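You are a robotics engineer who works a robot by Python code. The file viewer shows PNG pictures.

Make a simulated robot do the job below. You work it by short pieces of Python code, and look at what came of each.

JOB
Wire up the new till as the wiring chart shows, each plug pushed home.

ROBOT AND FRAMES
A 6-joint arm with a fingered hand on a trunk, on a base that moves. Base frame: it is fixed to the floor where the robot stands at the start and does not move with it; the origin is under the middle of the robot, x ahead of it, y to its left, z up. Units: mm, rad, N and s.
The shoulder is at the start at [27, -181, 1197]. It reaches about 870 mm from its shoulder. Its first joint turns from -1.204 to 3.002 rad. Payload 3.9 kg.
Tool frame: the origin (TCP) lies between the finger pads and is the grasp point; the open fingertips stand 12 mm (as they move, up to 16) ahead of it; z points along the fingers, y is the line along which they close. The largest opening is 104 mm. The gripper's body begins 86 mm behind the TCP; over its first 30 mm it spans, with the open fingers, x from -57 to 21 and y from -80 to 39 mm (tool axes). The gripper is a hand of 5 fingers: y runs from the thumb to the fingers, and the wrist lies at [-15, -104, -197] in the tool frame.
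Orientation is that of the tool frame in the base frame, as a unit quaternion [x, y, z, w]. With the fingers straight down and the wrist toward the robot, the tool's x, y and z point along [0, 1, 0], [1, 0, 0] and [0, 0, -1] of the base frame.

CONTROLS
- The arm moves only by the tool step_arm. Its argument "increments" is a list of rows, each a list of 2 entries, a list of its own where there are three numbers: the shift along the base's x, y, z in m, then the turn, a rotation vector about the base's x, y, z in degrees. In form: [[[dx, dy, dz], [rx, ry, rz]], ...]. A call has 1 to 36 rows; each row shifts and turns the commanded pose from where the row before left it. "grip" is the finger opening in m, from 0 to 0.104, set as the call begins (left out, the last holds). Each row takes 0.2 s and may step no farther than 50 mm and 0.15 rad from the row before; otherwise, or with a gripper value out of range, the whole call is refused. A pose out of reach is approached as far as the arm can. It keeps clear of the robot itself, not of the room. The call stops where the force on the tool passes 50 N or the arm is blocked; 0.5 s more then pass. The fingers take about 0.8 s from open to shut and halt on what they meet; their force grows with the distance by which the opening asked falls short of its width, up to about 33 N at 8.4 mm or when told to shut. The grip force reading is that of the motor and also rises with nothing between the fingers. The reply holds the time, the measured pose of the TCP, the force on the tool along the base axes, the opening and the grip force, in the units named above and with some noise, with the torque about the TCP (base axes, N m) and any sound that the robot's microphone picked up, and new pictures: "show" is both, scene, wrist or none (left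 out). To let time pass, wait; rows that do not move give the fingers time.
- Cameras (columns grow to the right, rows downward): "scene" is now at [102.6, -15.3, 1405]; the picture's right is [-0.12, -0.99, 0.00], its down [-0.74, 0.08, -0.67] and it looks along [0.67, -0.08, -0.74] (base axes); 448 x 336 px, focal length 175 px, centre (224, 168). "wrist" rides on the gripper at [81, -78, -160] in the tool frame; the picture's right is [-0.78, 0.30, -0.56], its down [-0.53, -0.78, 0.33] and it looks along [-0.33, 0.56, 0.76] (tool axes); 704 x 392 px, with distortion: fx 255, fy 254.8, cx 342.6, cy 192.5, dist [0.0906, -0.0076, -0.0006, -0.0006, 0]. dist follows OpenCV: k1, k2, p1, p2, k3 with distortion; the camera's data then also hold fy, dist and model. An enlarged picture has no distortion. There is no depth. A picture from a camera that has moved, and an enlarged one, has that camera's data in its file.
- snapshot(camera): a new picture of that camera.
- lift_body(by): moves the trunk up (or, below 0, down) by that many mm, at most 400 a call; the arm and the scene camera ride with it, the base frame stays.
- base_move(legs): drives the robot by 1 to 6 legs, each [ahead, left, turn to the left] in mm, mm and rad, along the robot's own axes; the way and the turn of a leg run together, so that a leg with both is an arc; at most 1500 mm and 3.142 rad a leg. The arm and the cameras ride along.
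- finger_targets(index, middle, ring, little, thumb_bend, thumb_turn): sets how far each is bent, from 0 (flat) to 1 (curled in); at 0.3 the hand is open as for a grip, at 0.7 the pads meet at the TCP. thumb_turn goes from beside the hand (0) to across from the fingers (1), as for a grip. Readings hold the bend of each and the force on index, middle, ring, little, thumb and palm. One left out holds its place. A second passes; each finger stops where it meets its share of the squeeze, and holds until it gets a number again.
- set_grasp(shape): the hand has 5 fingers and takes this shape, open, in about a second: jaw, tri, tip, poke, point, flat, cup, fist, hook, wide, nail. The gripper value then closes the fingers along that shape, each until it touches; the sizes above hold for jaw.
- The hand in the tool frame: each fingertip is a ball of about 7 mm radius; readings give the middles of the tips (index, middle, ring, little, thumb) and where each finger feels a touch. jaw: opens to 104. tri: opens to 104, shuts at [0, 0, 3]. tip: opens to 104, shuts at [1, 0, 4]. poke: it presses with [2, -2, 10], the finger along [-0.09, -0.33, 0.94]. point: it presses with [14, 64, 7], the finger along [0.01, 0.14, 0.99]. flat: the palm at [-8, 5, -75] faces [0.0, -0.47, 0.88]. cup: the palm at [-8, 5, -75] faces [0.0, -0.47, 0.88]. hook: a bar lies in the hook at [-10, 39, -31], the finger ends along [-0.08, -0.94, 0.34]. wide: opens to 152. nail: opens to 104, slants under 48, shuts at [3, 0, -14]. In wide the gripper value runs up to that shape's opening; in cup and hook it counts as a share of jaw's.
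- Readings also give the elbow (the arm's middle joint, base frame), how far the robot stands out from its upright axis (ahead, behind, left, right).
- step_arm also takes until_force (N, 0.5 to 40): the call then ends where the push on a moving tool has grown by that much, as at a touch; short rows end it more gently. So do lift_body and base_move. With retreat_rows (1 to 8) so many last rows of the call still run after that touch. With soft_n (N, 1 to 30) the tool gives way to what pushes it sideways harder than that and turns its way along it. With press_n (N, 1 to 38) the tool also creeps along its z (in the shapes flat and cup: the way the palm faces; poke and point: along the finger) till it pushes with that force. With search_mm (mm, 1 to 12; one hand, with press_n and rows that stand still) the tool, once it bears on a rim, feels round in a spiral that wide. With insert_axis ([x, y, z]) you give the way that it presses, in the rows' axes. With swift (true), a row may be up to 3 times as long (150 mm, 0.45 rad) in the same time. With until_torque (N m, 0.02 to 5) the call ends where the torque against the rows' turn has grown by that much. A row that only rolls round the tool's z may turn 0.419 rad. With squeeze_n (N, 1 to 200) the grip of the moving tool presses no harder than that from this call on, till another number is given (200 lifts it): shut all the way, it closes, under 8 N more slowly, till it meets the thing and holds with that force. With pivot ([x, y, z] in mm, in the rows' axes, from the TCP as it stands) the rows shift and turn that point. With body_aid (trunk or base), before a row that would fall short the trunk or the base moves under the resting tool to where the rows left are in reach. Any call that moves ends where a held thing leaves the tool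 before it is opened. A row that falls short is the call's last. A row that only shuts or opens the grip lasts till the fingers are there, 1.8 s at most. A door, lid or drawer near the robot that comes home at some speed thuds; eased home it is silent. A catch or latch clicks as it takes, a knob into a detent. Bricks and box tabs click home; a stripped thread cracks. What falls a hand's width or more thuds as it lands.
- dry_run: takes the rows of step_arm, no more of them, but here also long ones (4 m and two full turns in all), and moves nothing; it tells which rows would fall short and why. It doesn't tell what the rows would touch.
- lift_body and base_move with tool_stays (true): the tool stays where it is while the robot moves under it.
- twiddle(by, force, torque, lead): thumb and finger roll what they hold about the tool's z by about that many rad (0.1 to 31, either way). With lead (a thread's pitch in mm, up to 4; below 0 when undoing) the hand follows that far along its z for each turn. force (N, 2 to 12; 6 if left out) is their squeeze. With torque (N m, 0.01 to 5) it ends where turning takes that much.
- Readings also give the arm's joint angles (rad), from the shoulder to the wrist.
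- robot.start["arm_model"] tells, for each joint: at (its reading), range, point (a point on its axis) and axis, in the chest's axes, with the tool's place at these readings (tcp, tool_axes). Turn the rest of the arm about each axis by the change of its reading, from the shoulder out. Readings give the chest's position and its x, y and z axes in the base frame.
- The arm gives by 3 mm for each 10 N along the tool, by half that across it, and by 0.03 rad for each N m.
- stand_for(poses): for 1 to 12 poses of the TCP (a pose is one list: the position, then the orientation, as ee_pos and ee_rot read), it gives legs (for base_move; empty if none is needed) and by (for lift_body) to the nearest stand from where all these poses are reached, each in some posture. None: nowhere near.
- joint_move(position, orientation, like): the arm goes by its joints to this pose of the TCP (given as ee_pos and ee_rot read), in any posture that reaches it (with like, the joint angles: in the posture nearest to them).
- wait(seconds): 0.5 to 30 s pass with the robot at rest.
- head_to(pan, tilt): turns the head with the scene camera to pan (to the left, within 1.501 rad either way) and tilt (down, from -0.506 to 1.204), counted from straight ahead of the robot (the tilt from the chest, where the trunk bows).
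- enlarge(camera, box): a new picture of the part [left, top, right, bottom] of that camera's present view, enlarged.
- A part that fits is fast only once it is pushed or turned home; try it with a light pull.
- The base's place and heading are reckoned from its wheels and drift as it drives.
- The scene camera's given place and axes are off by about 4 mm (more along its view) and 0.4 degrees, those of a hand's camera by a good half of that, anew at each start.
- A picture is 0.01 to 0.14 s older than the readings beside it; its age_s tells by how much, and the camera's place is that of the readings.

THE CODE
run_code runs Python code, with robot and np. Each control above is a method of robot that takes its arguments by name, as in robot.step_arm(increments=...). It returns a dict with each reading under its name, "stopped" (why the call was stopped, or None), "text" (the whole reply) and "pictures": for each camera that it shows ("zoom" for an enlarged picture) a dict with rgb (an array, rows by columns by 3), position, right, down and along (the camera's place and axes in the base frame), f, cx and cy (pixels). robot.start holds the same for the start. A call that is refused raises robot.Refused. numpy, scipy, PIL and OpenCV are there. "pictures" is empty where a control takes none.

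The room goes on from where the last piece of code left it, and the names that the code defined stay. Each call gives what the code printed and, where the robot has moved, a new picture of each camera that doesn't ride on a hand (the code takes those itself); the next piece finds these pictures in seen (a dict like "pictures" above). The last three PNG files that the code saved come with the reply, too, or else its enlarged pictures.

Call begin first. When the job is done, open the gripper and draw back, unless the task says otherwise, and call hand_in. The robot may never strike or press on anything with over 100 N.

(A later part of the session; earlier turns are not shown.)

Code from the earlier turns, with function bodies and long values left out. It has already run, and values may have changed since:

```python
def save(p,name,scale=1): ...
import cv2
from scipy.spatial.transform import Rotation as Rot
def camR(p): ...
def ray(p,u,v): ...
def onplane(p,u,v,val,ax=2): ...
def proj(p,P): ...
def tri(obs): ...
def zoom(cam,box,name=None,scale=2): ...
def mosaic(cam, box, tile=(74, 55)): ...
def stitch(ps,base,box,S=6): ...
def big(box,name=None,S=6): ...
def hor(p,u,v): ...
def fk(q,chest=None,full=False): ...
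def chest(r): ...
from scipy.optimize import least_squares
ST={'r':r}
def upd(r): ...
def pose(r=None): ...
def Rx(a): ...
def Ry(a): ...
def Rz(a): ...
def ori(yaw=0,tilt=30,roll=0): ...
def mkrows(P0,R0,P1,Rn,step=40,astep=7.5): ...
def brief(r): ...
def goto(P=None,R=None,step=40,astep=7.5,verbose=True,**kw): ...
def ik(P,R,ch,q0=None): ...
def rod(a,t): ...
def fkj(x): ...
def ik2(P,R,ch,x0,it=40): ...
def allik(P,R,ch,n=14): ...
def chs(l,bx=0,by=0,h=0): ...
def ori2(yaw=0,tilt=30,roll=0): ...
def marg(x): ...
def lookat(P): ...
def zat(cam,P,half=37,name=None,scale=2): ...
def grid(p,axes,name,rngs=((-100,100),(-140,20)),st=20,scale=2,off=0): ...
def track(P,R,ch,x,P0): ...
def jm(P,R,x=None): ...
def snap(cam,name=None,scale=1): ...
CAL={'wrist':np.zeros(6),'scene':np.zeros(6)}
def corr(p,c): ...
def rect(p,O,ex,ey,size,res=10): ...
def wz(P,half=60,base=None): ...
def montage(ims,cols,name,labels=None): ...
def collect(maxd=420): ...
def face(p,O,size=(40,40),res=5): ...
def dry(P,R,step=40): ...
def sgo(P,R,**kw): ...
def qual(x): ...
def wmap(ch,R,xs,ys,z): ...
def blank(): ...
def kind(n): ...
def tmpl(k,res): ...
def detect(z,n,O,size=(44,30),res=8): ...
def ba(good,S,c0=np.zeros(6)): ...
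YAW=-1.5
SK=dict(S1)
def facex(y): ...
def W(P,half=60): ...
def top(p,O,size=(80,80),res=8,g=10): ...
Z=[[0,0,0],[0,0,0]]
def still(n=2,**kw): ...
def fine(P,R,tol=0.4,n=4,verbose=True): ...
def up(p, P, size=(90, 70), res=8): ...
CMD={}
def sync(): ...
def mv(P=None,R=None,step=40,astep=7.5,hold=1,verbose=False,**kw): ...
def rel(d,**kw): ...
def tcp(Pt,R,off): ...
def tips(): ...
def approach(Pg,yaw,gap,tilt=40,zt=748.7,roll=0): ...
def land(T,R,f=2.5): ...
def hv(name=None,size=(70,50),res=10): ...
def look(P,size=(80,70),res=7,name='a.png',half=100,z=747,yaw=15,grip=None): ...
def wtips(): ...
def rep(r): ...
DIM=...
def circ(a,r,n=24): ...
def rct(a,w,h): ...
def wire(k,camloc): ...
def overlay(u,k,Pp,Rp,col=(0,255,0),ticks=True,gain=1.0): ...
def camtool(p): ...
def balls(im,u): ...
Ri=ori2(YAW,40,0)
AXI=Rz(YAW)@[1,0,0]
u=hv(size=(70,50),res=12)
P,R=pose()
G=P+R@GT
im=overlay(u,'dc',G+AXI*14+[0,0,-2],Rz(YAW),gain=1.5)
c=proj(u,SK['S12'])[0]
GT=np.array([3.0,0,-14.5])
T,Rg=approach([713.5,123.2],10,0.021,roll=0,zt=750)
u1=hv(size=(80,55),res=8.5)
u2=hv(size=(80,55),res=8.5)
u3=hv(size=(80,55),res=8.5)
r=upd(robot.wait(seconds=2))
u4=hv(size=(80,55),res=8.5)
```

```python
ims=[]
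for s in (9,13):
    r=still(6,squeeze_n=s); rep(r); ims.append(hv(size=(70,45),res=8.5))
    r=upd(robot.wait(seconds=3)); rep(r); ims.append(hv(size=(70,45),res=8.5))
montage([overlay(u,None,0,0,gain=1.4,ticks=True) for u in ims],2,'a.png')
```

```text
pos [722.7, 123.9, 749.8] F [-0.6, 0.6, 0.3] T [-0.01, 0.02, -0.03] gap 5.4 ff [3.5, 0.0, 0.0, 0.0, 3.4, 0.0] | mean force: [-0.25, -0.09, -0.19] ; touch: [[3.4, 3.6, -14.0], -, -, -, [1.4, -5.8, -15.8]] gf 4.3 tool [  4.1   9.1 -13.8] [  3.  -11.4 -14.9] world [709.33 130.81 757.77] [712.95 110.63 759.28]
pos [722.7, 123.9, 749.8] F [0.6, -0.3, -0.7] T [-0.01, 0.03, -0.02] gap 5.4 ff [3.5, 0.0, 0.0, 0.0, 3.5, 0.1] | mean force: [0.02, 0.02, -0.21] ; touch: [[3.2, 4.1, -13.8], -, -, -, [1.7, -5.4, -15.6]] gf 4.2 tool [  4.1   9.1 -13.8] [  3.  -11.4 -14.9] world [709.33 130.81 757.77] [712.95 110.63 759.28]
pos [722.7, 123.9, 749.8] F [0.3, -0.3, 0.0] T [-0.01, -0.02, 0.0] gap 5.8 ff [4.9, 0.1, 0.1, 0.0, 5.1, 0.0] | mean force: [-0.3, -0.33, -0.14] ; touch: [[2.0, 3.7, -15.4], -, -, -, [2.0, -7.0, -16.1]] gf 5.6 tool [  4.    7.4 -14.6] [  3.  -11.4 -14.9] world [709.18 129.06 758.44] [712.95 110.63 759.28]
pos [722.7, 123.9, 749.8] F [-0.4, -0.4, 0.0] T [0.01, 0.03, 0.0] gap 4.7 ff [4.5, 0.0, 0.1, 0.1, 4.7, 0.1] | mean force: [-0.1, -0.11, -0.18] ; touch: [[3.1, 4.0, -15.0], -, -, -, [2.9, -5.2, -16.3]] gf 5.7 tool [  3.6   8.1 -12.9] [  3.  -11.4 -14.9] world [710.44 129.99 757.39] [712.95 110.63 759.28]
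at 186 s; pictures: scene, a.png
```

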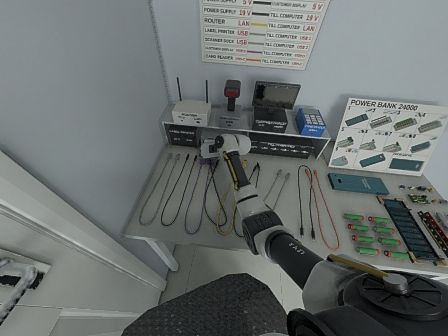

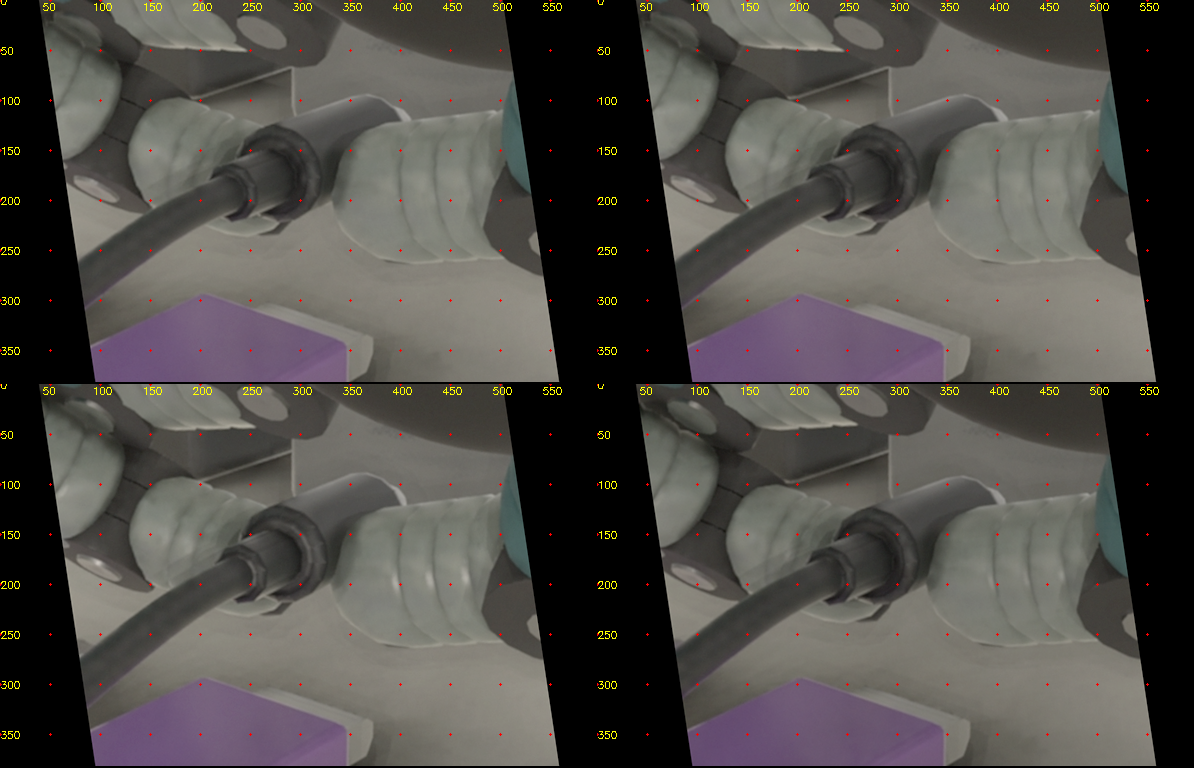

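```python
def pinch():
    i,t=tips(); return (i+t)/2
def fitplug(u,k,pts,sil=(),ring=(),R0=None,yawsd=5,depthsd=0.7,verbose=True):
    P,R=u['tool']; mid=u['mid']; d=DIM[k]
    if R0 is None: R0=R@ori2(0,40).T
    P0=P+R@mid+R0@[13,0,0]; sc=u['f']/np.linalg.norm(P0-u['position'])
    def get(v): return P0+v[:3],R0@Rot.from_rotvec(np.radians(v[3:])).as_matrix()
    def f(v):
        Pp,Rp=get(v); e=[]
        for a,w,h,x,y in pts: e+=list((proj(u,Pp+Rp@[a,w,h])[0]-[x,y])/sc/0.3)
        for x,y in sil:
            o,dd=ray(u,x,y); n=np.cross(dd,Rp[:,0]); n/=np.linalg.norm(n); e.append((abs((o-Pp)@n)-d['w']/2)/0.2)
        for a,r_,x,y in ring:
            o,dd=ray(u,x,y); X=o+dd*((Pp+Rp[:,0]*a-o)@Rp[:,0])/(dd@Rp[:,0]); e.append((np.linalg.norm(X-Pp-Rp[:,0]*a)-r_)/0.3)
        loc=Rp.T@(P+R@mid-Pp)
        e+=[loc[1]/depthsd,loc[2]/2.5,(loc[0]+13)/6,v[3]/(0.1 if k=='dc' else 4),v[4]/25,v[5]/yawsd]
        return np.array(e)
    s=least_squares(f,np.zeros(6)); Pp,Rp=get(s.x)
    if verbose: print('plug front',Pp,'yaw,pitch(up+),roll',Rot.from_matrix(Rp).as_euler('ZYX',degrees=True)*[1,-1,1],'pinch in plug',Rp.T@(P+R@mid-Pp),'res',np.round(s.fun[:-6],1))
    HP.update(k=k,P=R.T@(Pp-P),R=R.T@Rp); return Pp,Rp
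HP={}
def hv(name=None,size=(60,44),res=14,gain=1.5,model=False,sock=None):
    P,R=pose(); c=P+R@GT+R@ori2(0,40).T@[4,0,0]; p=W(c,60); u=up(p,c,size,res); u['tool']=(P,R); u['mid']=pinch(); u['src']=p
    if name: show(u,name,gain,model,sock)
    return u
def show(u,name,gain=1.5,model=True,sock=None):
    P,R=u['tool']
    im=overlay(u,HP['k'] if model else None,P+R@HP['P'] if model else 0,R@HP['R'] if model else 0,gain=gain)
    if sock is not None:
        c=proj(u,SK[sock] if isinstance(sock,str) else sock)[0]; cv2.drawMarker(im,(int(c[0]),int(c[1])),(255,0,255),cv2.MARKER_CROSS,16)
    if name: save(dict(rgb=im),name)
    return im
Ri=ori2(YAW,40,0)
rel([0,0,15],step=5)
T=tcp(SK['S12']-AXI*45,Ri,GT); r=mv(T,Ri,step=8,astep=3); rep(r); robot.wait(seconds=0.5)
u=hv('a.png',sock='S12')
```

```text
pos [734.5, 143.1, 759.9] F [0.4, -0.4, 0.4] T [0.01, 0.01, -0.01] gap 4.7 ff [4.6, 0.0, 0.0, 0.0, 4.9, 0.1] | touch: [[2.7, 4.4, -14.3], -, -, -, [2.6, -6.9, -15.6]] gf 5.7 tool [  3.6   8.1 -12.9] [  3.  -11.4 -14.9] world [723.59 151.48 767.36] [722.39 132.02 769.47]
at 189 s; pictures: scene, a.png
```

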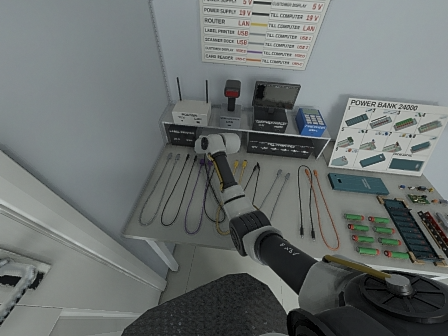

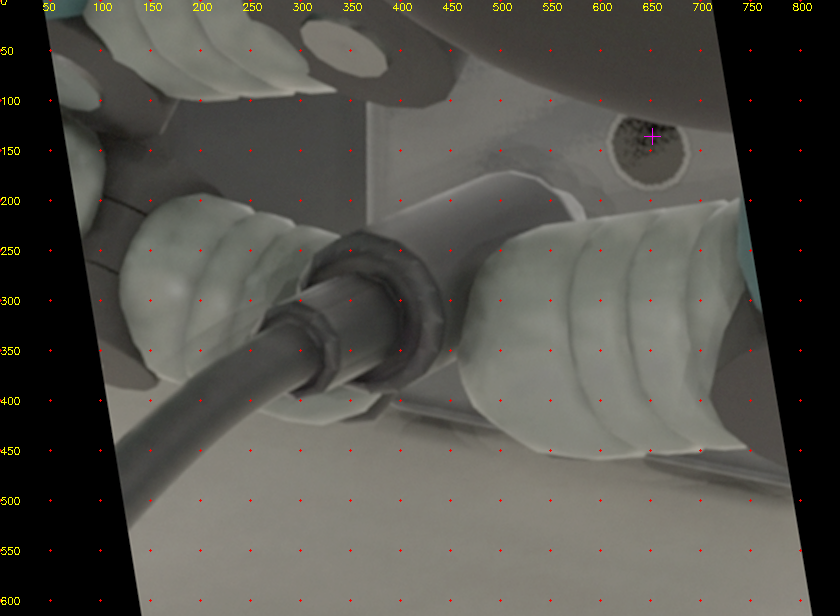

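```python
Pp,Rp=fitplug(u,'dc',[(-36,0,0,297,347),(-26,0,0,369,313)],sil=[(400,213),(480,178),(440,372)],ring=[(0,5.1,515,172),(0,5.1,545,186)])
show(u,'a.png',sock='S12')
```

```text
plug front [739.34 141.61 770.69] yaw,pitch(up+),roll [ 1.98 -5.65 -0.44] pinch in plug [-16.03   0.74  -3.87] res [ 0.9  0.9 -0.4  0.7  1.   0.5  2.8  0.2 -0.4]
at 189 s; pictures: a.png
```

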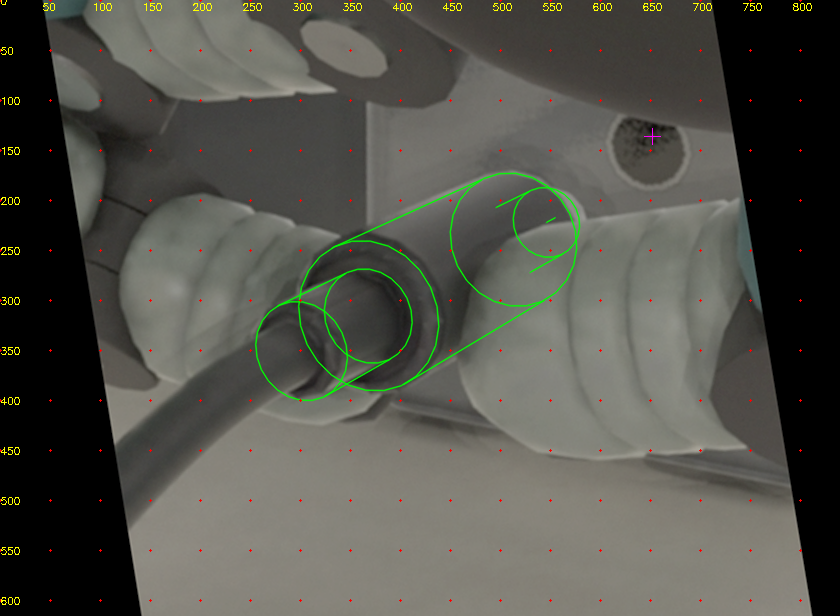

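```python
DIM['dc'].update(w=10.8,h=10.8)
Pp,Rp=fitplug(u,'dc',[(-36,0,0,297,347),(-26,0,0,369,313)],sil=[(400,213),(480,178),(440,372)],ring=[(0,5.4,515,172),(0,5.4,545,186),(7,2.75,584,212)])
def aim(S,gap,roll=None):
    # tool pose that puts the plug's tip 'gap' before socket point S, axis along AXI
    P,R=pose(); Rp=R@HP['R']
    if HP['k']=='dc':
        a=Rp[:,0]; v=np.cross(a,AXI); Rn=Rot.from_rotvec(v/max(np.linalg.norm(v),1e-9)*np.arcsin(np.linalg.norm(v))).as_matrix()@R
        if roll: Rn=Rot.from_rotvec(AXI*np.radians(roll)).as_matrix()@Rn
    else: Rn=Rz(YAW)@HP['R'].T
    return np.array(S)-AXI*(gap+DIM[HP['k']]['tl'])-Rn@HP['P'],Rn
def tipnow():
    P,R=pose(); return P+R@(HP['P']+HP['R']@[DIM[HP['k']]['tl'],0,0])
def terr(S): return Rz(YAW).T@(tipnow()-S)
S=SK['S12']+[0,0.2,-0.8]
T,Rn=aim(S,4); r=mv(T,Rn,step=6,astep=2); rep(r); print(terr(S)); robot.wait(seconds=0.5)
u=hv('a.png',model=True,sock=S)
```

```text
plug front [740.58 141.73 770.06] yaw,pitch(up+),roll [ 0.86 -5.98 -0.49] pinch in plug [-17.32   0.31  -3.47] res [ 0.4  0.4 -0.4  0.6  0.3  0.9  1.3 -0.  -1.3  0.7]
pos [750.5, 144.1, 757.6] F [0.0, -0.8, -0.5] T [0.02, 0.0, -0.03] gap 5.3 ff [4.7, 0.0, 0.0, 0.0, 5.1, 0.1] | touch: [[2.5, 3.9, -15.2], -, -, -, [3.6, -6.0, -15.3]] gf 5.4 tool [  5.4   8.2 -13.5] [  3.  -11.4 -14.9] world [737.49 153.11 762.91] [737.04 133.54 765.87]
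[-4.39  0.47 -1.89]
at 195 s; pictures: scene, a.png
```

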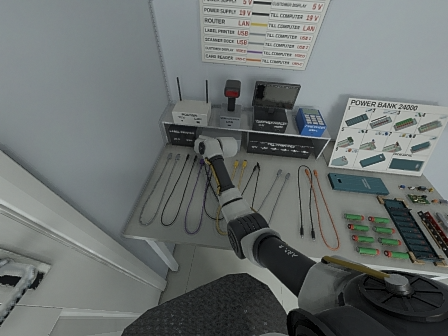

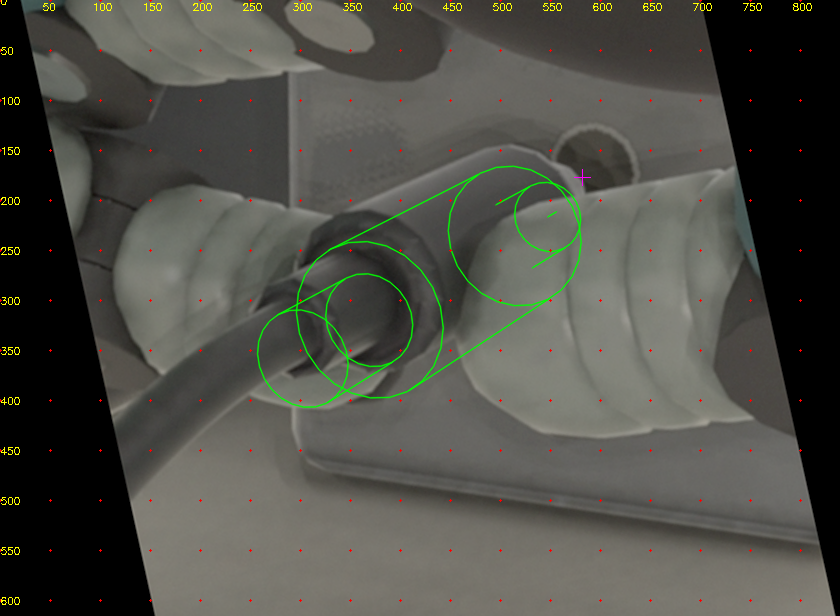

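```python
r=upd(robot.wait(seconds=0.5)); s=snap('wrist'); P,R=pose(); Rc=camR(s)
MOUNT=(R.T@(s['position']-P),R.T@Rc); print(MOUNT, terr(S))
def toolof(praw):
    R=camR(praw)@MOUNT[1].T; return np.array(praw['position'])-R@MOUNT[0],R
def hv(name=None,size=(60,44),res=14,gain=1.5,model=False,sock=None,wait=0.5):
    if wait: upd(robot.wait(seconds=wait))
    P,R=pose(); c=P+R@GT+R@ori2(0,40).T@[4,0,0]; raw=wz(c,60); p=corr(raw,CAL['wrist']); P,R=toolof(raw)
    c=P+R@GT+R@ori2(0,40).T@[4,0,0]
    u=up(p,c,size,res); u['tool']=(P,R); u['mid']=pinch(); u['src']=p
    if name: show(u,name,gain,model,sock)
    return u
P0,_=pose()
r=mv(CMD['P']+AXI*18+[0,-0.6,0.3],step=1.0,until_force=3); rep(r); print(pose()[0]-P0,terr(S))
u=hv('a.png',model=True,sock=S); rep(ST['r'])
```

```text
(array([  79.24,  -78.8 , -162.66]), array([[-0.78, -0.53, -0.33],
       [ 0.3 , -0.78,  0.56],
       [-0.56,  0.33,  0.76]])) [-4.32  0.41 -1.67]
pos [761.0, 142.6, 758.9] F [-0.7, 0.6, -0.3] T [0.02, -0.03, -0.02] gap 4.6 ff [9.0, 0.0, 0.0, 0.1, 8.9, 0.1] STOPPED: stopped in row 15: the force on the tool changed by as much as was asked; the commanded pose now lies on the row's line, as far along as the tool got | touch: [[1.5, 3.7, -15.1], -, -, -, [2.4, -4.9, -17.7]] ; joints allow a turn about the tool's z of: [0.698, -1.047] ; stopped in row 15: the force on the tool changed by as much as was asked; the commanded pose now lies on the row's line, as far along as the tool got
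pos [761.0, 142.6, 758.9] F [-0.7, 0.6, -0.3] T [0.02, -0.03, -0.02] gap 4.6 ff [9.0, 0.0, 0.0, 0.1, 8.9, 0.1] STOPPED: stopped in row 15: the force on the tool changed by as much as was asked; the commanded pose now lies on the row's line, as far along as the tool got | touch: [[1.5, 3.7, -15.1], -, -, -, [2.4, -4.9, -17.7]] gf 11.8 tool [  4.2   7.8 -14.3] [  3.6  -9.3 -16.6] world [748.21 151.21 765.63] [745.99 134.23 767.83]
[10.4 -1.5  1.1] [ 6.12 -0.79 -0.57]
pos [760.9, 142.6, 759.0] F [-1.5, -0.2, 0.1] T [0.01, -0.02, 0.03] gap 4.6 ff [5.5, 0.0, 0.0, 0.0, 5.3, 0.1] | mean force: [-1.22, -0.05, -0.49] ; touch: [[2.1, 4.5, -15.2], -, -, -, [2.3, -5.9, -17.3]] gf 6.3 tool [  4.2   7.8 -14.3] [  2.6 -11.2 -15.7] world [748.11 151.21 765.73] [747.12 132.26 768.05]
at 203 s; pictures: scene, a.png
```

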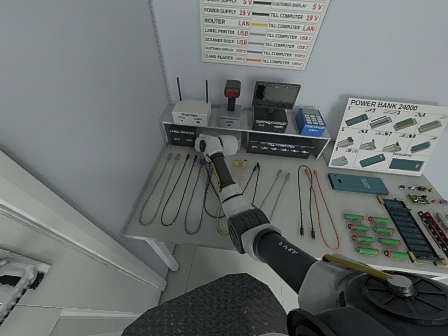

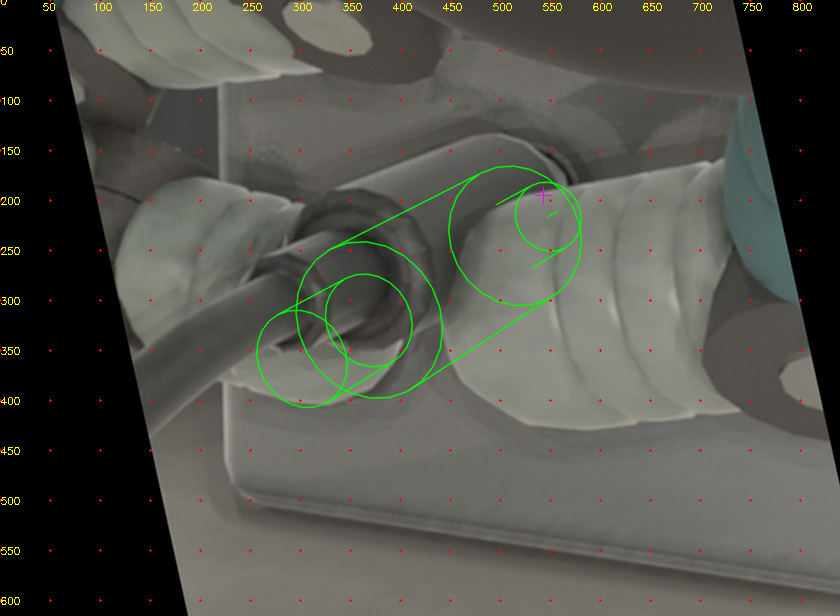

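```python
def mount():
    s=snap('wrist'); P,R=pose(); return R.T@(s['position']-P),Rot.from_matrix(MOUNT[1].T@R.T@camR(s)).as_rotvec(degrees=True)
print(mount())
for i in range(2):
    P0,_=pose(); r=mv(CMD['P']+AXI*5+[0,0,0.7],step=1.0,until_force=8); rep(r); print(pose()[0]-P0,terr(S))
    u=hv(model=True,sock=S); rep(ST['r']); print(mount())
    if i==0: u0=u
    if r['stopped']: break
montage([show(x,None,model=False)[::1,::1] for x in (u0,u)],2,'a.png')
```

```text
(array([  81.32,  -76.59, -161.51]), array([-0.12,  0.05, -0.09]))
pos [765.8, 141.8, 758.7] F [-3.5, 0.4, -2.8] T [0.01, -0.04, 0.03] gap 0.0 ff [9.8, 2.2, 0.1, 0.0, 8.6, 0.0] | touch: [[3.0, 0.7, -13.5], [-3.6, 1.1, -35.7], -, -, [2.7, -2.2, -14.6]] gf 12.2 tool [  5.1   4.6 -15.6] [  4.7  -7.  -16.8] world [751.3  147.31 765.76] [750.05 135.77 767.  ]
[ 4.9 -0.8 -0.3] [10.98 -1.47 -0.82]
pos [766.5, 141.7, 759.3] F [-2.7, -2.1, -1.8] T [0.03, -0.04, 0.01] gap 0.0 ff [0.1, 0.6, 0.0, 0.1, 0.1, 0.0] | mean force: [-1.92, -1.52, -1.28] ; touch: [-, [-2.4, 2.8, -35.0], -, -, -] gf 13.4 tool [  7.7   2.3 -14.9] [  3.6  -7.4 -15.1] world [750.55 144.95 763.96] [752.69 135.16 767.19]
(array([  80.08,  -76.81, -161.67]), array([-0.1 ,  0.04, -0.08]))
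pos [768.0, 141.8, 758.2] F [-7.6, -1.7, -3.6] T [0.02, -0.09, 0.03] gap 0.0 ff [0.0, 1.6, 0.4, 0.1, 0.0, 0.0] | touch: [-, [-2.9, 4.3, -34.8], [-34.7, 16.9, -29.9], -, -] gf 13.3 tool [  3.5   1.4 -14. ] [  2.3  -7.2 -14.3] world [755.57 143.97 765.34] [755.71 135.36 766.52]
[ 1.5  0.1 -1.1] [13.18 -1.38 -1.32]
pos [768.0, 141.7, 758.2] F [-7.2, -2.6, -3.3] T [0.03, -0.09, -0.02] gap 0.0 ff [0.0, 1.7, 0.4, 0.1, 0.1, 0.0] | mean force: [-6.57, -2.16, -3.45] ; touch: [-, [-3.3, 2.9, -35.2], [-35.6, 16.9, -29.4], -, -] gf 12.8 tool [  3.5   1.4 -14. ] [  2.3  -7.2 -14.3] world [755.57 143.87 765.34] [755.71 135.26 766.52]
(array([  80.94,  -75.6 , -161.56]), array([-0.15, -0.03, -0.2 ]))
at 207 s; pictures: scene, a.png
```

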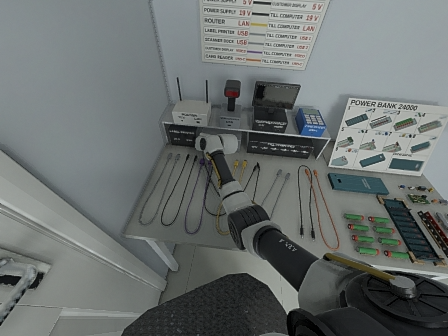

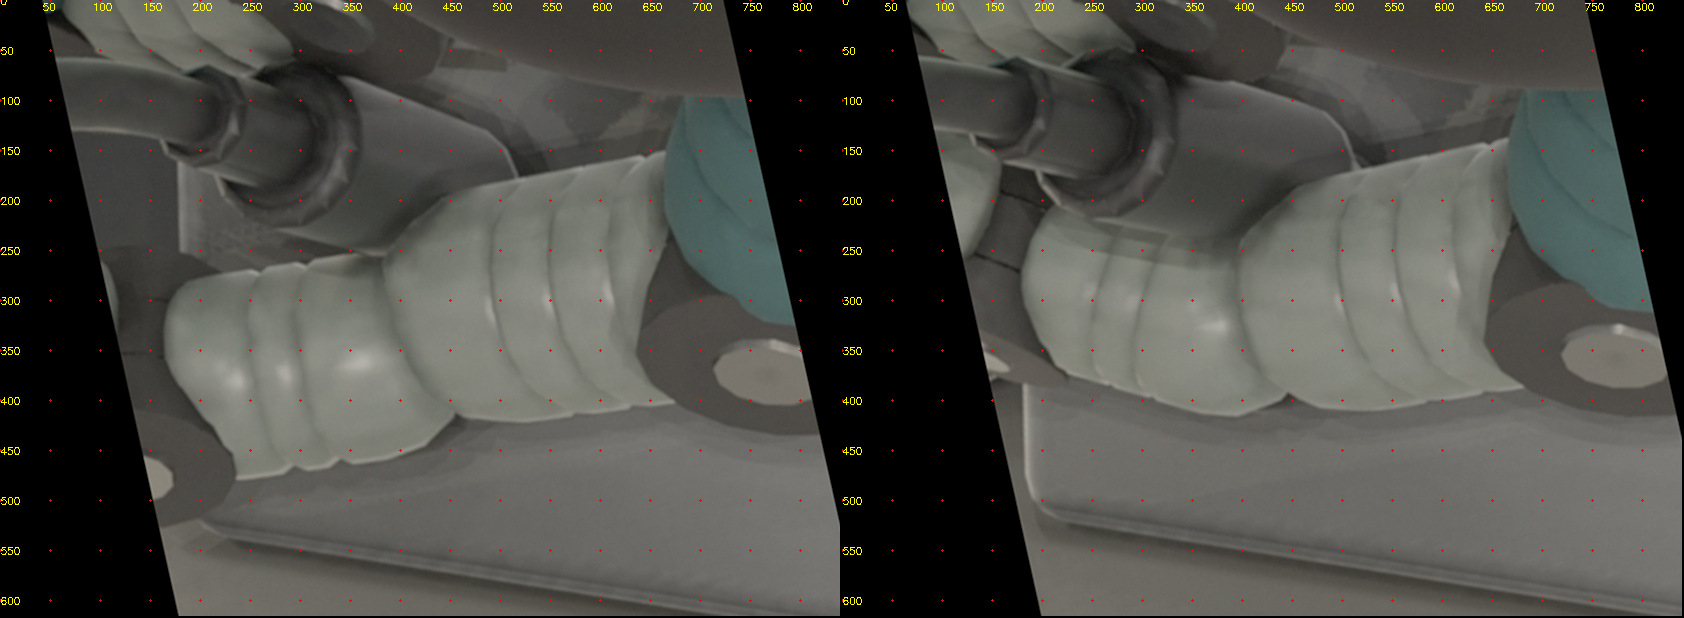

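```python
sync()
r=still(6,grip=0.022); rep(r); u0=hv()
r=rel(-AXI*8,step=2); rep(r); u1=hv()
montage([show(x,None,model=False) for x in (u0,u1)],2,'a.png')
```

```text
pos [766.7, 142.0, 756.8] F [-0.9, -0.5, 0.7] T [0.01, -0.05, 0.02] gap 22.1 ff [0.0, 0.0, 1.0, 0.3, 0.0, 0.0] | mean force: [-2.43, -0.41, -0.3] ; touch: [-, -, [-34.8, 25.3, -29.3], [-44.1, 16.1, -38.8], -] gf 0.1 tool [  2.7  18.4 -14.3] [  2.  -18.6 -14.9] world [755.46 161.1  764.48] [753.61 124.16 765.88]
pos [762.3, 141.7, 758.6] F [-0.2, -0.4, 0.2] T [0.0, 0.02, -0.04] gap 22.1 ff [0.0, 0.0, 0.1, 0.0, 0.1, 0.1] | joints allow a turn about the tool's z of: [0.698, -1.047] gf 0.1 tool [  2.7  18.4 -14.3] [  2.  -18.6 -14.9] world [751.16 160.85 766.31] [749.16 123.92 767.72]
at 213 s; pictures: scene, a.png
```

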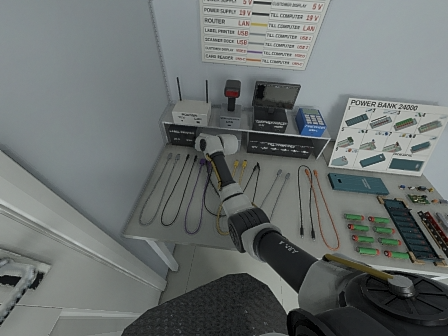

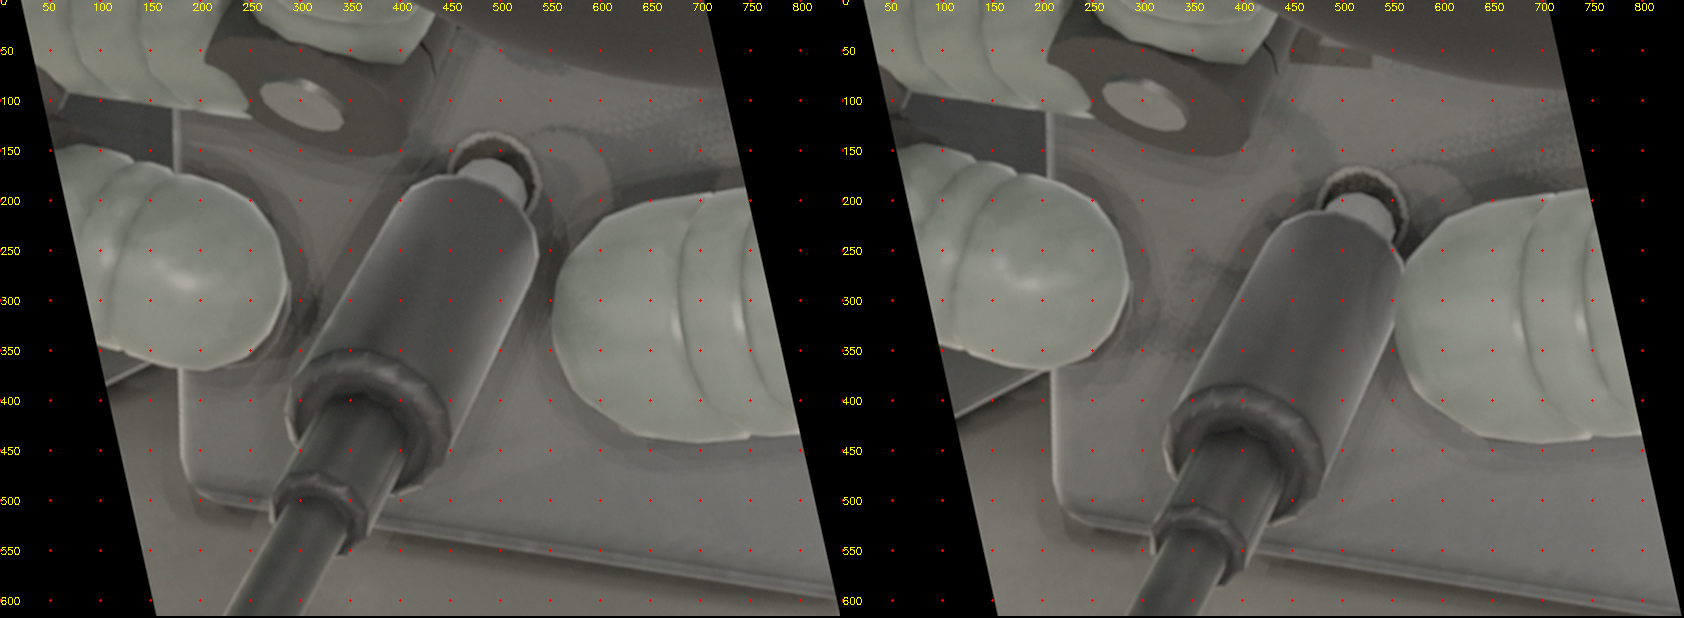

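```python
r=rel([-15,0,15],step=5); r=rel([-10,0,15],step=5); rep(r)
rows=[]
acc=np.zeros(3)
for d in [(0,0,0),(0,1,0),(0,1,0),(0,-1,0),(0,-1,0),(0,0,1),(0,0,1),(0,0,-1),(0,0,-1),(1,0,0),(-1,0,0),(0,0,0)]:
    r=upd(robot.step_arm(increments=[[[v/1000 for v in d],[0,0,0]],Z,Z])); acc+=d
    z=wz(SK['S24'],60)
    if not rows: z0=z; e0=np.array(r['ee_pos'])
    zz=dict(z); 
    for k in ('position','right','down','along'): zz[k]=z0[k]
    uv,sc,X=detect(corr(zz,CAL['wrist']),'S24',SK['S24'],(24,24))
    if not rows: X0=X
    rows.append(1); print(acc,'ee',np.array(r['ee_pos'])-e0,'cam',z['position']-z0['position'],'rot',Rot.from_matrix(camR(z)@camR(z0).T).as_rotvec(degrees=True),'image says',-(X-X0)[1:],round(sc,2))
print(X0-SK['S24']); save(z,'a.png')
```

```text
pos [738.2, 142.7, 789.1] F [-0.1, 0.0, 0.5] T [0.02, -0.01, -0.01] gap 22.1 ff [0.0, 0.0, 0.0, 0.0, 0.0, 0.0] | joints allow a turn about the tool's z of: [0.698, -1.571] gf 0.0 tool [  2.7  18.4 -14.3] [  2.  -18.6 -14.9] world [727.05 161.83 796.84] [725.07 124.9  798.19]
[0. 0. 0.] ee [0. 0. 0.] cam [0. 0. 0.] rot [0. 0. 0.] image says [-0. -0.] 0.92
[0. 1. 0.] ee [ 0.9  2.9 -0.3] cam [-1.1  3.8 -1.7] rot [ 0.04 -0.   -0.08] image says [ 1.66 -1.13] 0.92
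[0. 2. 0.] ee [0.5 1.8 0.4] cam [-0.9  4.3 -1.5] rot [ 0.04 -0.01 -0.08] image says [ 2.25 -0.7 ] 0.92
[0. 1. 0.] ee [-0.6  3.2  0.4] cam [-1.9  2.3 -1.3] rot [ 0.08 -0.04 -0.16] image says [1.85 0.2 ] 0.91
[0. 0. 0.] ee [0.8 0.2 0. ] cam [-0.2  3.7 -1.1] rot [ 0.01 -0.03  0.04] image says [0.34 0.16] 0.92
[0. 0. 1.] ee [-0.4 -0.1  2. ] cam [ 0.   1.9 -0.7] rot [-0.1  -0.05  0.01] image says [0.89 1.26] 0.92
[0. 0. 2.] ee [0.1 0.4 3.7] cam [-1.2  1.6 -0.1] rot [-0.06  0.   -0.01] image says [0.48 1.68] 0.91
[0. 0. 1.] ee [-0.1 -1.1  0.3] cam [-1.5  0.7  1. ] rot [-0.01 -0.05 -0.13] image says [-0.13  1.23] 0.92
[0. 0. 0.] ee [-0.5  1.2  0.3] cam [-0.7  1.2  0.1] rot [-0.07  0.05 -0.1 ] image says [ 0.41 -0.28] 0.91
[1. 0. 0.] ee [0.8 0.7 0.6] cam [-0.9  2.5 -0.7] rot [-0.02  0.05 -0.06] image says [1.02 0.22] 0.92
[0. 0. 0.] ee [ 0.4 -0.3  1.7] cam [-1.7  1.9  0.1] rot [-0.03  0.07 -0.07] image says [0.59 0.01] 0.91
[0. 0. 0.] ee [ 0.5 -0.3  1.8] cam [-1.6  1.9  0.2] rot [-0.03  0.06 -0.07] image says [0.59 0.17] 0.91
[ 0.   -0.52  0.94]
at 224 s; pictures: scene, a.png
```

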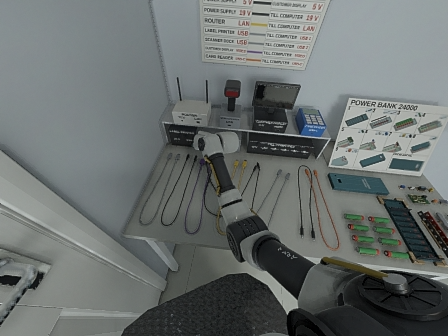

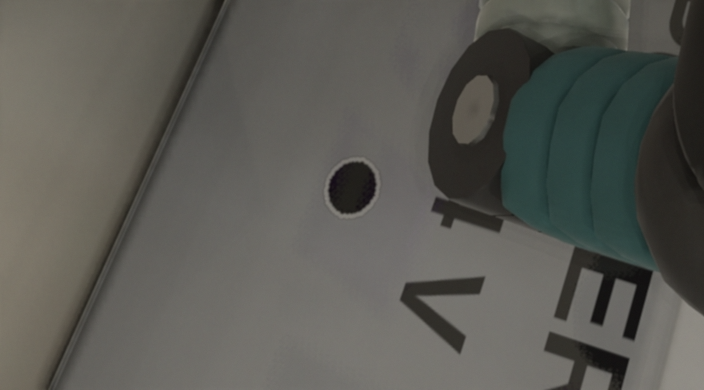

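```python
MOUNT=(np.array([80.8,-77.8,-160.6]),MOUNT[1]@Rot.from_rotvec([-0.09,0.02,-0.09],degrees=True).as_matrix())
def mv(P=None,R=None,step=40,astep=7.5,hold=1,verbose=False,**kw):
    P=CMD['P'] if P is None else np.array(P,float); R=CMD['R'] if R is None else R
    P0=CMD['P']; rows=mkrows(P0,CMD['R'],P,R,step,astep)
    if not('until_force' in kw): rows+=[Z]*hold
    for i in range(0,len(rows),36):
        r=upd(robot.step_arm(increments=rows[i:i+36],**kw))
        if r['stopped']: break
    short='out of reach' in r['text']; Pm,Rm=pose()
    if r['stopped'] and 'lies on the row' in r['stopped'] and np.linalg.norm(P-P0)>0.1:
        d=(P-P0)/np.linalg.norm(P-P0); CMD['P']=P0+d*((Pm-P0)@d); CMD['R']=Rm if Rot.from_matrix(R@CMD['R'].T).magnitude()>0.01 else R
    elif r['stopped'] or short or 'press_n' in kw: sync()
    else:
        CMD['P'],CMD['R']=P,R
        if np.linalg.norm(np.array(r['wrist_force']))<3:
            g=0.2 if np.linalg.norm(Pm-P)<3 else 0.7
            CMD['P']=P+g*(Pm-P); CMD['R']=Rot.from_rotvec(0.4*Rot.from_matrix(Rm@R.T).as_rotvec()).as_matrix()@R
    if verbose or short or (r['stopped'] and 'lies on the row' not in r['stopped']): print(brief(r))
    return r
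def fused(raw):
    # picture with a de-noised place; also the tool pose that goes with it
    Pc,R=toolof(raw); Pe,_=pose(); free=np.linalg.norm(ST['r'].get('mean force',ST['r']['wrist_force']))<2.5 and np.linalg.norm(CMD['P']-(Pc+Pe)/2)<3
    P=(Pc+Pe+2*CMD['P'])/4 if free else (Pc+Pe)/2
    q=dict(raw); q['position']=P+R@MOUNT[0]; q=corr(q,CAL['wrist']); q['tool']=(P,R); return q
def W(P,half=60):
    z=wz(P,half); return None if z is None else fused(z)
def hv(name=None,size=(60,44),res=14,gain=1.5,model=False,sock=None,wait=0.5,at=None,half=60):
    if wait: upd(robot.wait(seconds=wait))
    P,R=pose(); c=P+R@GT+R@ori2(0,40).T@[4,0,0] if at is None else at; p=W(c,half); P,R=p['tool']
    if at is None: c=P+R@GT+R@ori2(0,40).T@[4,0,0]
    u=up(p,c,size,res); u['tool']=(P,R); u['mid']=pinch(); u['src']=p
    if name: show(u,name,gain,model,sock)
    return u
GTN=np.array([3.0,0,-14.5]); GTT=np.array([0.3,-0.5,3.2])
mv(tcp([705,143,800],CMD['R'],GT))
r=upd(robot.set_grasp(shape='tip')); GT=GTT
Ri=ori2(YAW,48,0)
mv(tcp([722,143,790],Ri,GT),Ri,grip=0.024,step=10)
u=hv('a.png',at=SK['S12']-AXI*20,sock='S12')
```

```text
at 228 s; pictures: scene, a.png
```

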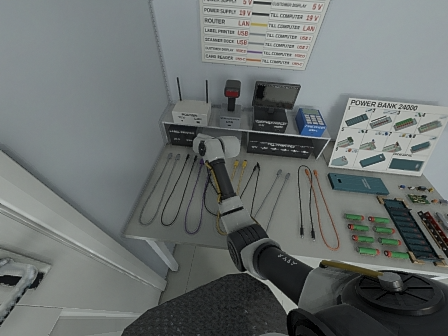

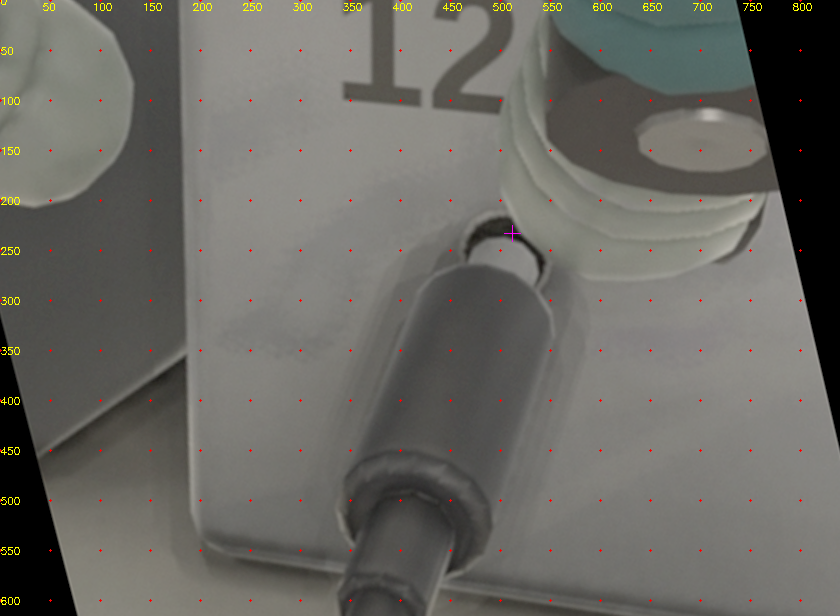

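```python
def fithang(u,k,Sp,pts,sil=(),ring=()):
    d=DIM[k]; P0=Sp-AXI*3; R0=Rz(YAW); sc=u['f']/np.linalg.norm(P0-u['position'])
    def get(v): return P0+v[:3],R0@Rot.from_rotvec(np.radians(v[3:])).as_matrix()
    def f(v):
        Pp,Rp=get(v); e=[]
        for a,w,h,x,y in pts: e+=list((proj(u,Pp+Rp@[a,w,h])[0]-[x,y])/sc/0.3)
        for x,y in sil:
            o,dd=ray(u,x,y); n=np.cross(dd,Rp[:,0]); n/=np.linalg.norm(n); e.append((abs((o-Pp)@n)-d['w']/2)/0.2)
        for a,r_,x,y in ring:
            o,dd=ray(u,x,y); X=o+dd*((Pp+Rp[:,0]*a-o)@Rp[:,0])/(dd@Rp[:,0]); e.append((np.linalg.norm(X-Pp-Rp[:,0]*a)-r_)/0.3)
        loc=Rp.T@(Sp-Pp); e+=[loc[1]/0.4,loc[2]/0.6,(loc[0]-3)/3,v[3]/(0.1 if k=='dc' else 4),v[4]/25,v[5]/10]
        return np.array(e)
    s=least_squares(f,np.zeros(6)); Pp,Rp=get(s.x)
    print('front',Pp,'ypr',Rot.from_matrix(Rp).as_euler('ZYX',degrees=True)*[1,-1,1],'out by',(Rp.T@(Sp-Pp))[0].round(1),'res',np.round(s.fun[:-6],1)); return Pp,Rp
Sp=onplane(u,505,260,SK['S12'][0],0); print(Sp)
Pp,Rp=fithang(u,'dc',Sp,[(-26,0,0,416,517),(-36,0,0,380,625)],sil=[(385,375),(527,410)],ring=[(0,5.4,475,264),(0,5.4,540,297)])
save(dict(rgb=overlay(u,'dc',Pp,Rp,gain=1.5)),'a.png')
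```

```text
[768.77 142.24 768.85]
front [760.7  141.49 766.41] ypr [ 7.72 15.13 -1.23] out by 8.5 res [-1.1  2.7  0.4 -1.8 -0.2 -0.9 -1.  -0.5]
at 228 s; pictures: a.png
```

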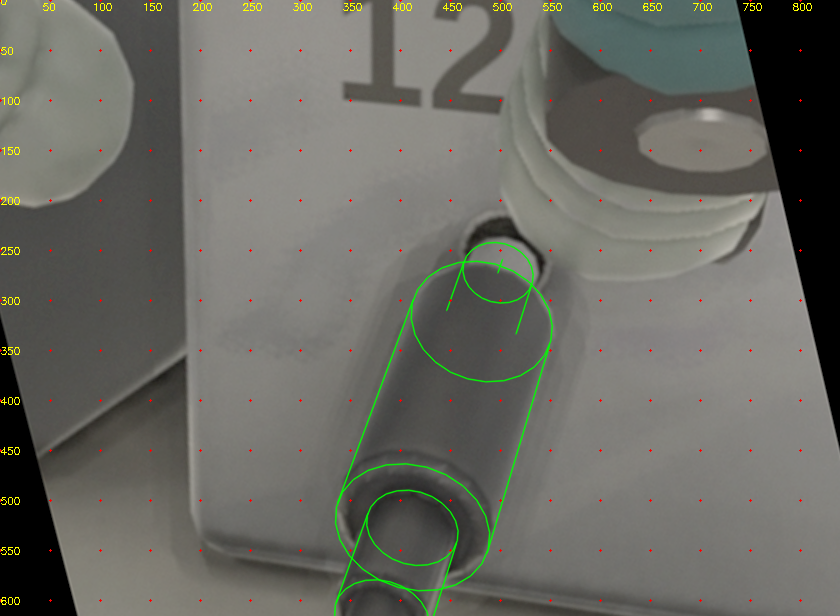

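```python
uA=u
R_=ori2(10,15); T=np.array([722,175,830.]); print(dry(T,R_)); mv(T,R_,step=15,astep=5)
u=hv('a.png',at=SK['S12']-AXI*20,sock='S12',size=(60,50),res=13)
print(u['position'])
```

```text
every row is in reach
[618.75  76.29 965.73]
at 230 s; pictures: scene, a.png
```

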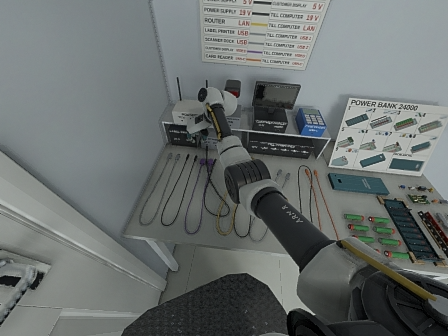

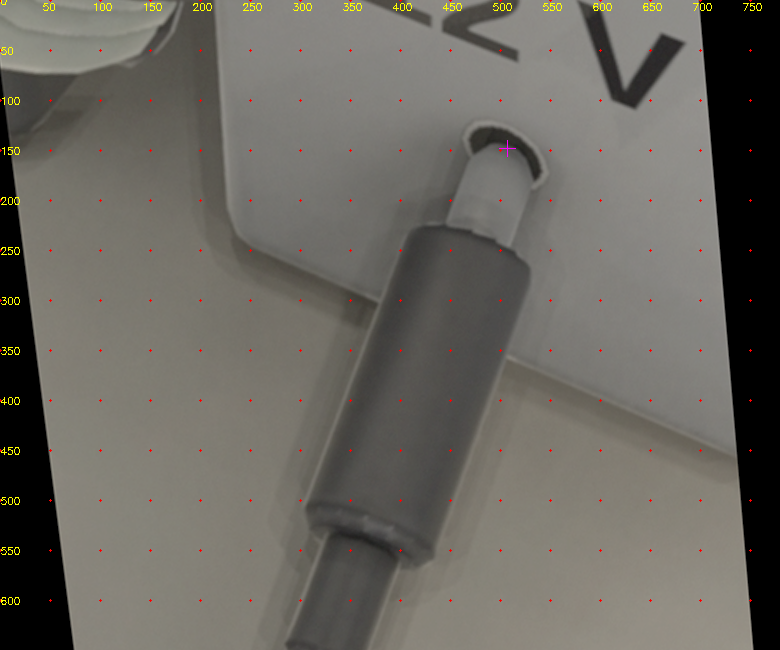

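```python
uB=u
print(tri([(uA,505,260),(uB,505,155)]))
def fitmulti(k,views,P0,R0):
    d=DIM[k]
    def get(v): return P0+v[:3],R0@Rot.from_rotvec(np.radians(v[3:6])).as_matrix()
    def f(v):
        Pp,Rp=get(v); e=[]
        for u,pts,sil,ring in views:
            sc=u['f']/np.linalg.norm(P0-u['position'])
            for a,w,h,x,y in pts: e+=list((proj(u,Pp+Rp@[a,w,h])[0]-[x,y])/sc/0.3)
            for x,y in sil:
                o,dd=ray(u,x,y); n=np.cross(dd,Rp[:,0]); n/=np.linalg.norm(n); e.append((abs((o-Pp)@n)-d['w']/2)/0.2)
            for a,r_,x,y in ring:
                o,dd=ray(u,x,y); X=o+dd*((Pp+Rp[:,0]*a-o)@Rp[:,0])/(dd@Rp[:,0]); e.append((np.linalg.norm(X-Pp-Rp[:,0]*a)-r_)/0.5)
        return np.array(e+[v[3]/(0.1 if k=='dc' else 5)]+list(v[:3]/30))
    s=least_squares(f,np.zeros(6)); Pp,Rp=get(s.x); print('front',Pp,'ypr',Rot.from_matrix(Rp).as_euler('ZYX',degrees=True)*[1,-1,1],'res',np.round(s.fun[:-4],1)); return Pp,Rp
Pp,Rp=fitmulti('dc',[(uA,[(-26,0,0,416,517)],[(385,375),(527,410)],[(0,5.4,475,264),(0,5.4,540,297)]),(uB,[(-26,0,0,370,536),(0,0,0,468,252)],[(380,300),(500,372)],[])],Pp,Rp)
print('tip',Pp+Rp[:,0]*9.5)
Pb=Pp-Rp[:,0]*32; print(Pb)
Rg=ori2(4,48,2)
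mv(tcp(Pb+[-5,0,35],Rg,GT),Rg,step=20); mv(tcp(Pb+[0,0,-0.5],Rg,GT),Rg,step=6,grip=0.02); rep(ST['r'])
u=hv('a.png',at=Pb+[10,0,0],sock='S12')
```

```text
(array([770.13, 142.57, 768.41]), [0.11, 0.11])
front [762.03 141.82 765.56] ypr [ 8.44 12.01 -1.39] res [ 0.3 -0.5  0.7 -1.6  0.  -0.1 -0.9  0.6 -0.1 -0.6 -0.7  1.2]
tip [771.22 143.19 767.53]
[731.07 137.23 758.9 ]
pos [728.1, 136.6, 761.4] F [0.7, -0.2, 0.4] T [-0.03, 0.05, -0.01] gap 18.1 ff [0.0, 0.1, 0.1, 0.0, 0.1, 0.0] | joints allow a turn about the tool's z of: [0.873, -2.269] gf 0.1 tool [-0.5 16.6  4.5] [  0.4 -18.3   2.5] world [730.66 153.49 759.36] [730.89 118.53 758.77]
at 234 s; pictures: scene, a.png
```

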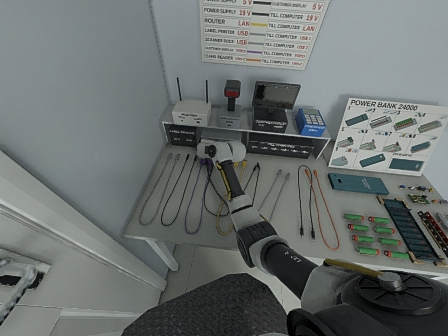

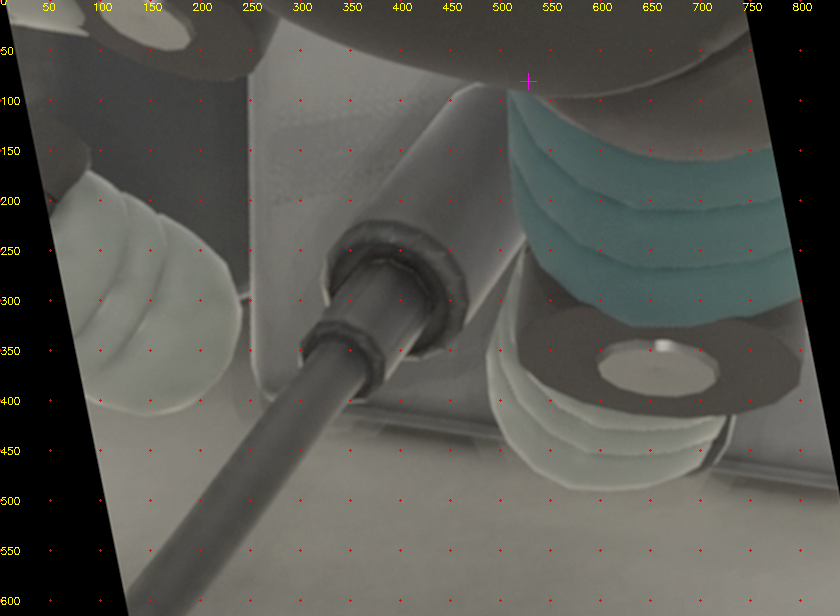

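```python
rel([0,0,0.7])
r=still(8,grip=0.0,squeeze_n=12); rep(r); u0=hv(at=Pb+[10,0,0])
S=np.array([770.1,142.6,768.4])
Gt=S-AXI*40.3+[0,0,-0.8]; Ri=ori2(YAW,48,2)
r=mv(tcp(Gt,Ri,GT),Ri,step=2,astep=1.5); rep(r); u1=hv(at=Gt+[10,0,0])
montage([show(x,None,model=False,sock=S) for x in (u0,u1)],2,'a.png')
```

```text
pos [728.5, 138.5, 762.5] F [-0.5, -0.3, -0.7] T [0.0, 0.05, 0.03] gap 0.0 ff [11.6, 0.0, 0.0, 0.1, 11.2, 0.1] | mean force: [-0.63, -0.17, -0.05] ; touch: [[1.0, 1.8, 5.1], -, -, -, [0.8, -4.3, 4.3]] gf 12.4 tool [1.2 5.8 4.9] [ 0.4 -8.9  4.3] world [730.95 144.63 758.56] [732.   129.94 758.99]
pos [727.6, 143.2, 772.0] F [-1.8, 0.4, -0.7] T [0.01, -0.01, -0.02] gap 0.0 ff [7.1, 0.0, 0.0, 0.0, 7.6, 0.1] | touch: [[0.5, 2.0, 5.3], -, -, -, [0.4, -3.4, 4.7]] gf 5.7 tool [1.2 5.8 4.9] [ 0.4 -8.9  4.3] world [730.56 149.08 768.03] [730.35 134.35 768.53]
at 240 s; pictures: scene, a.png
```

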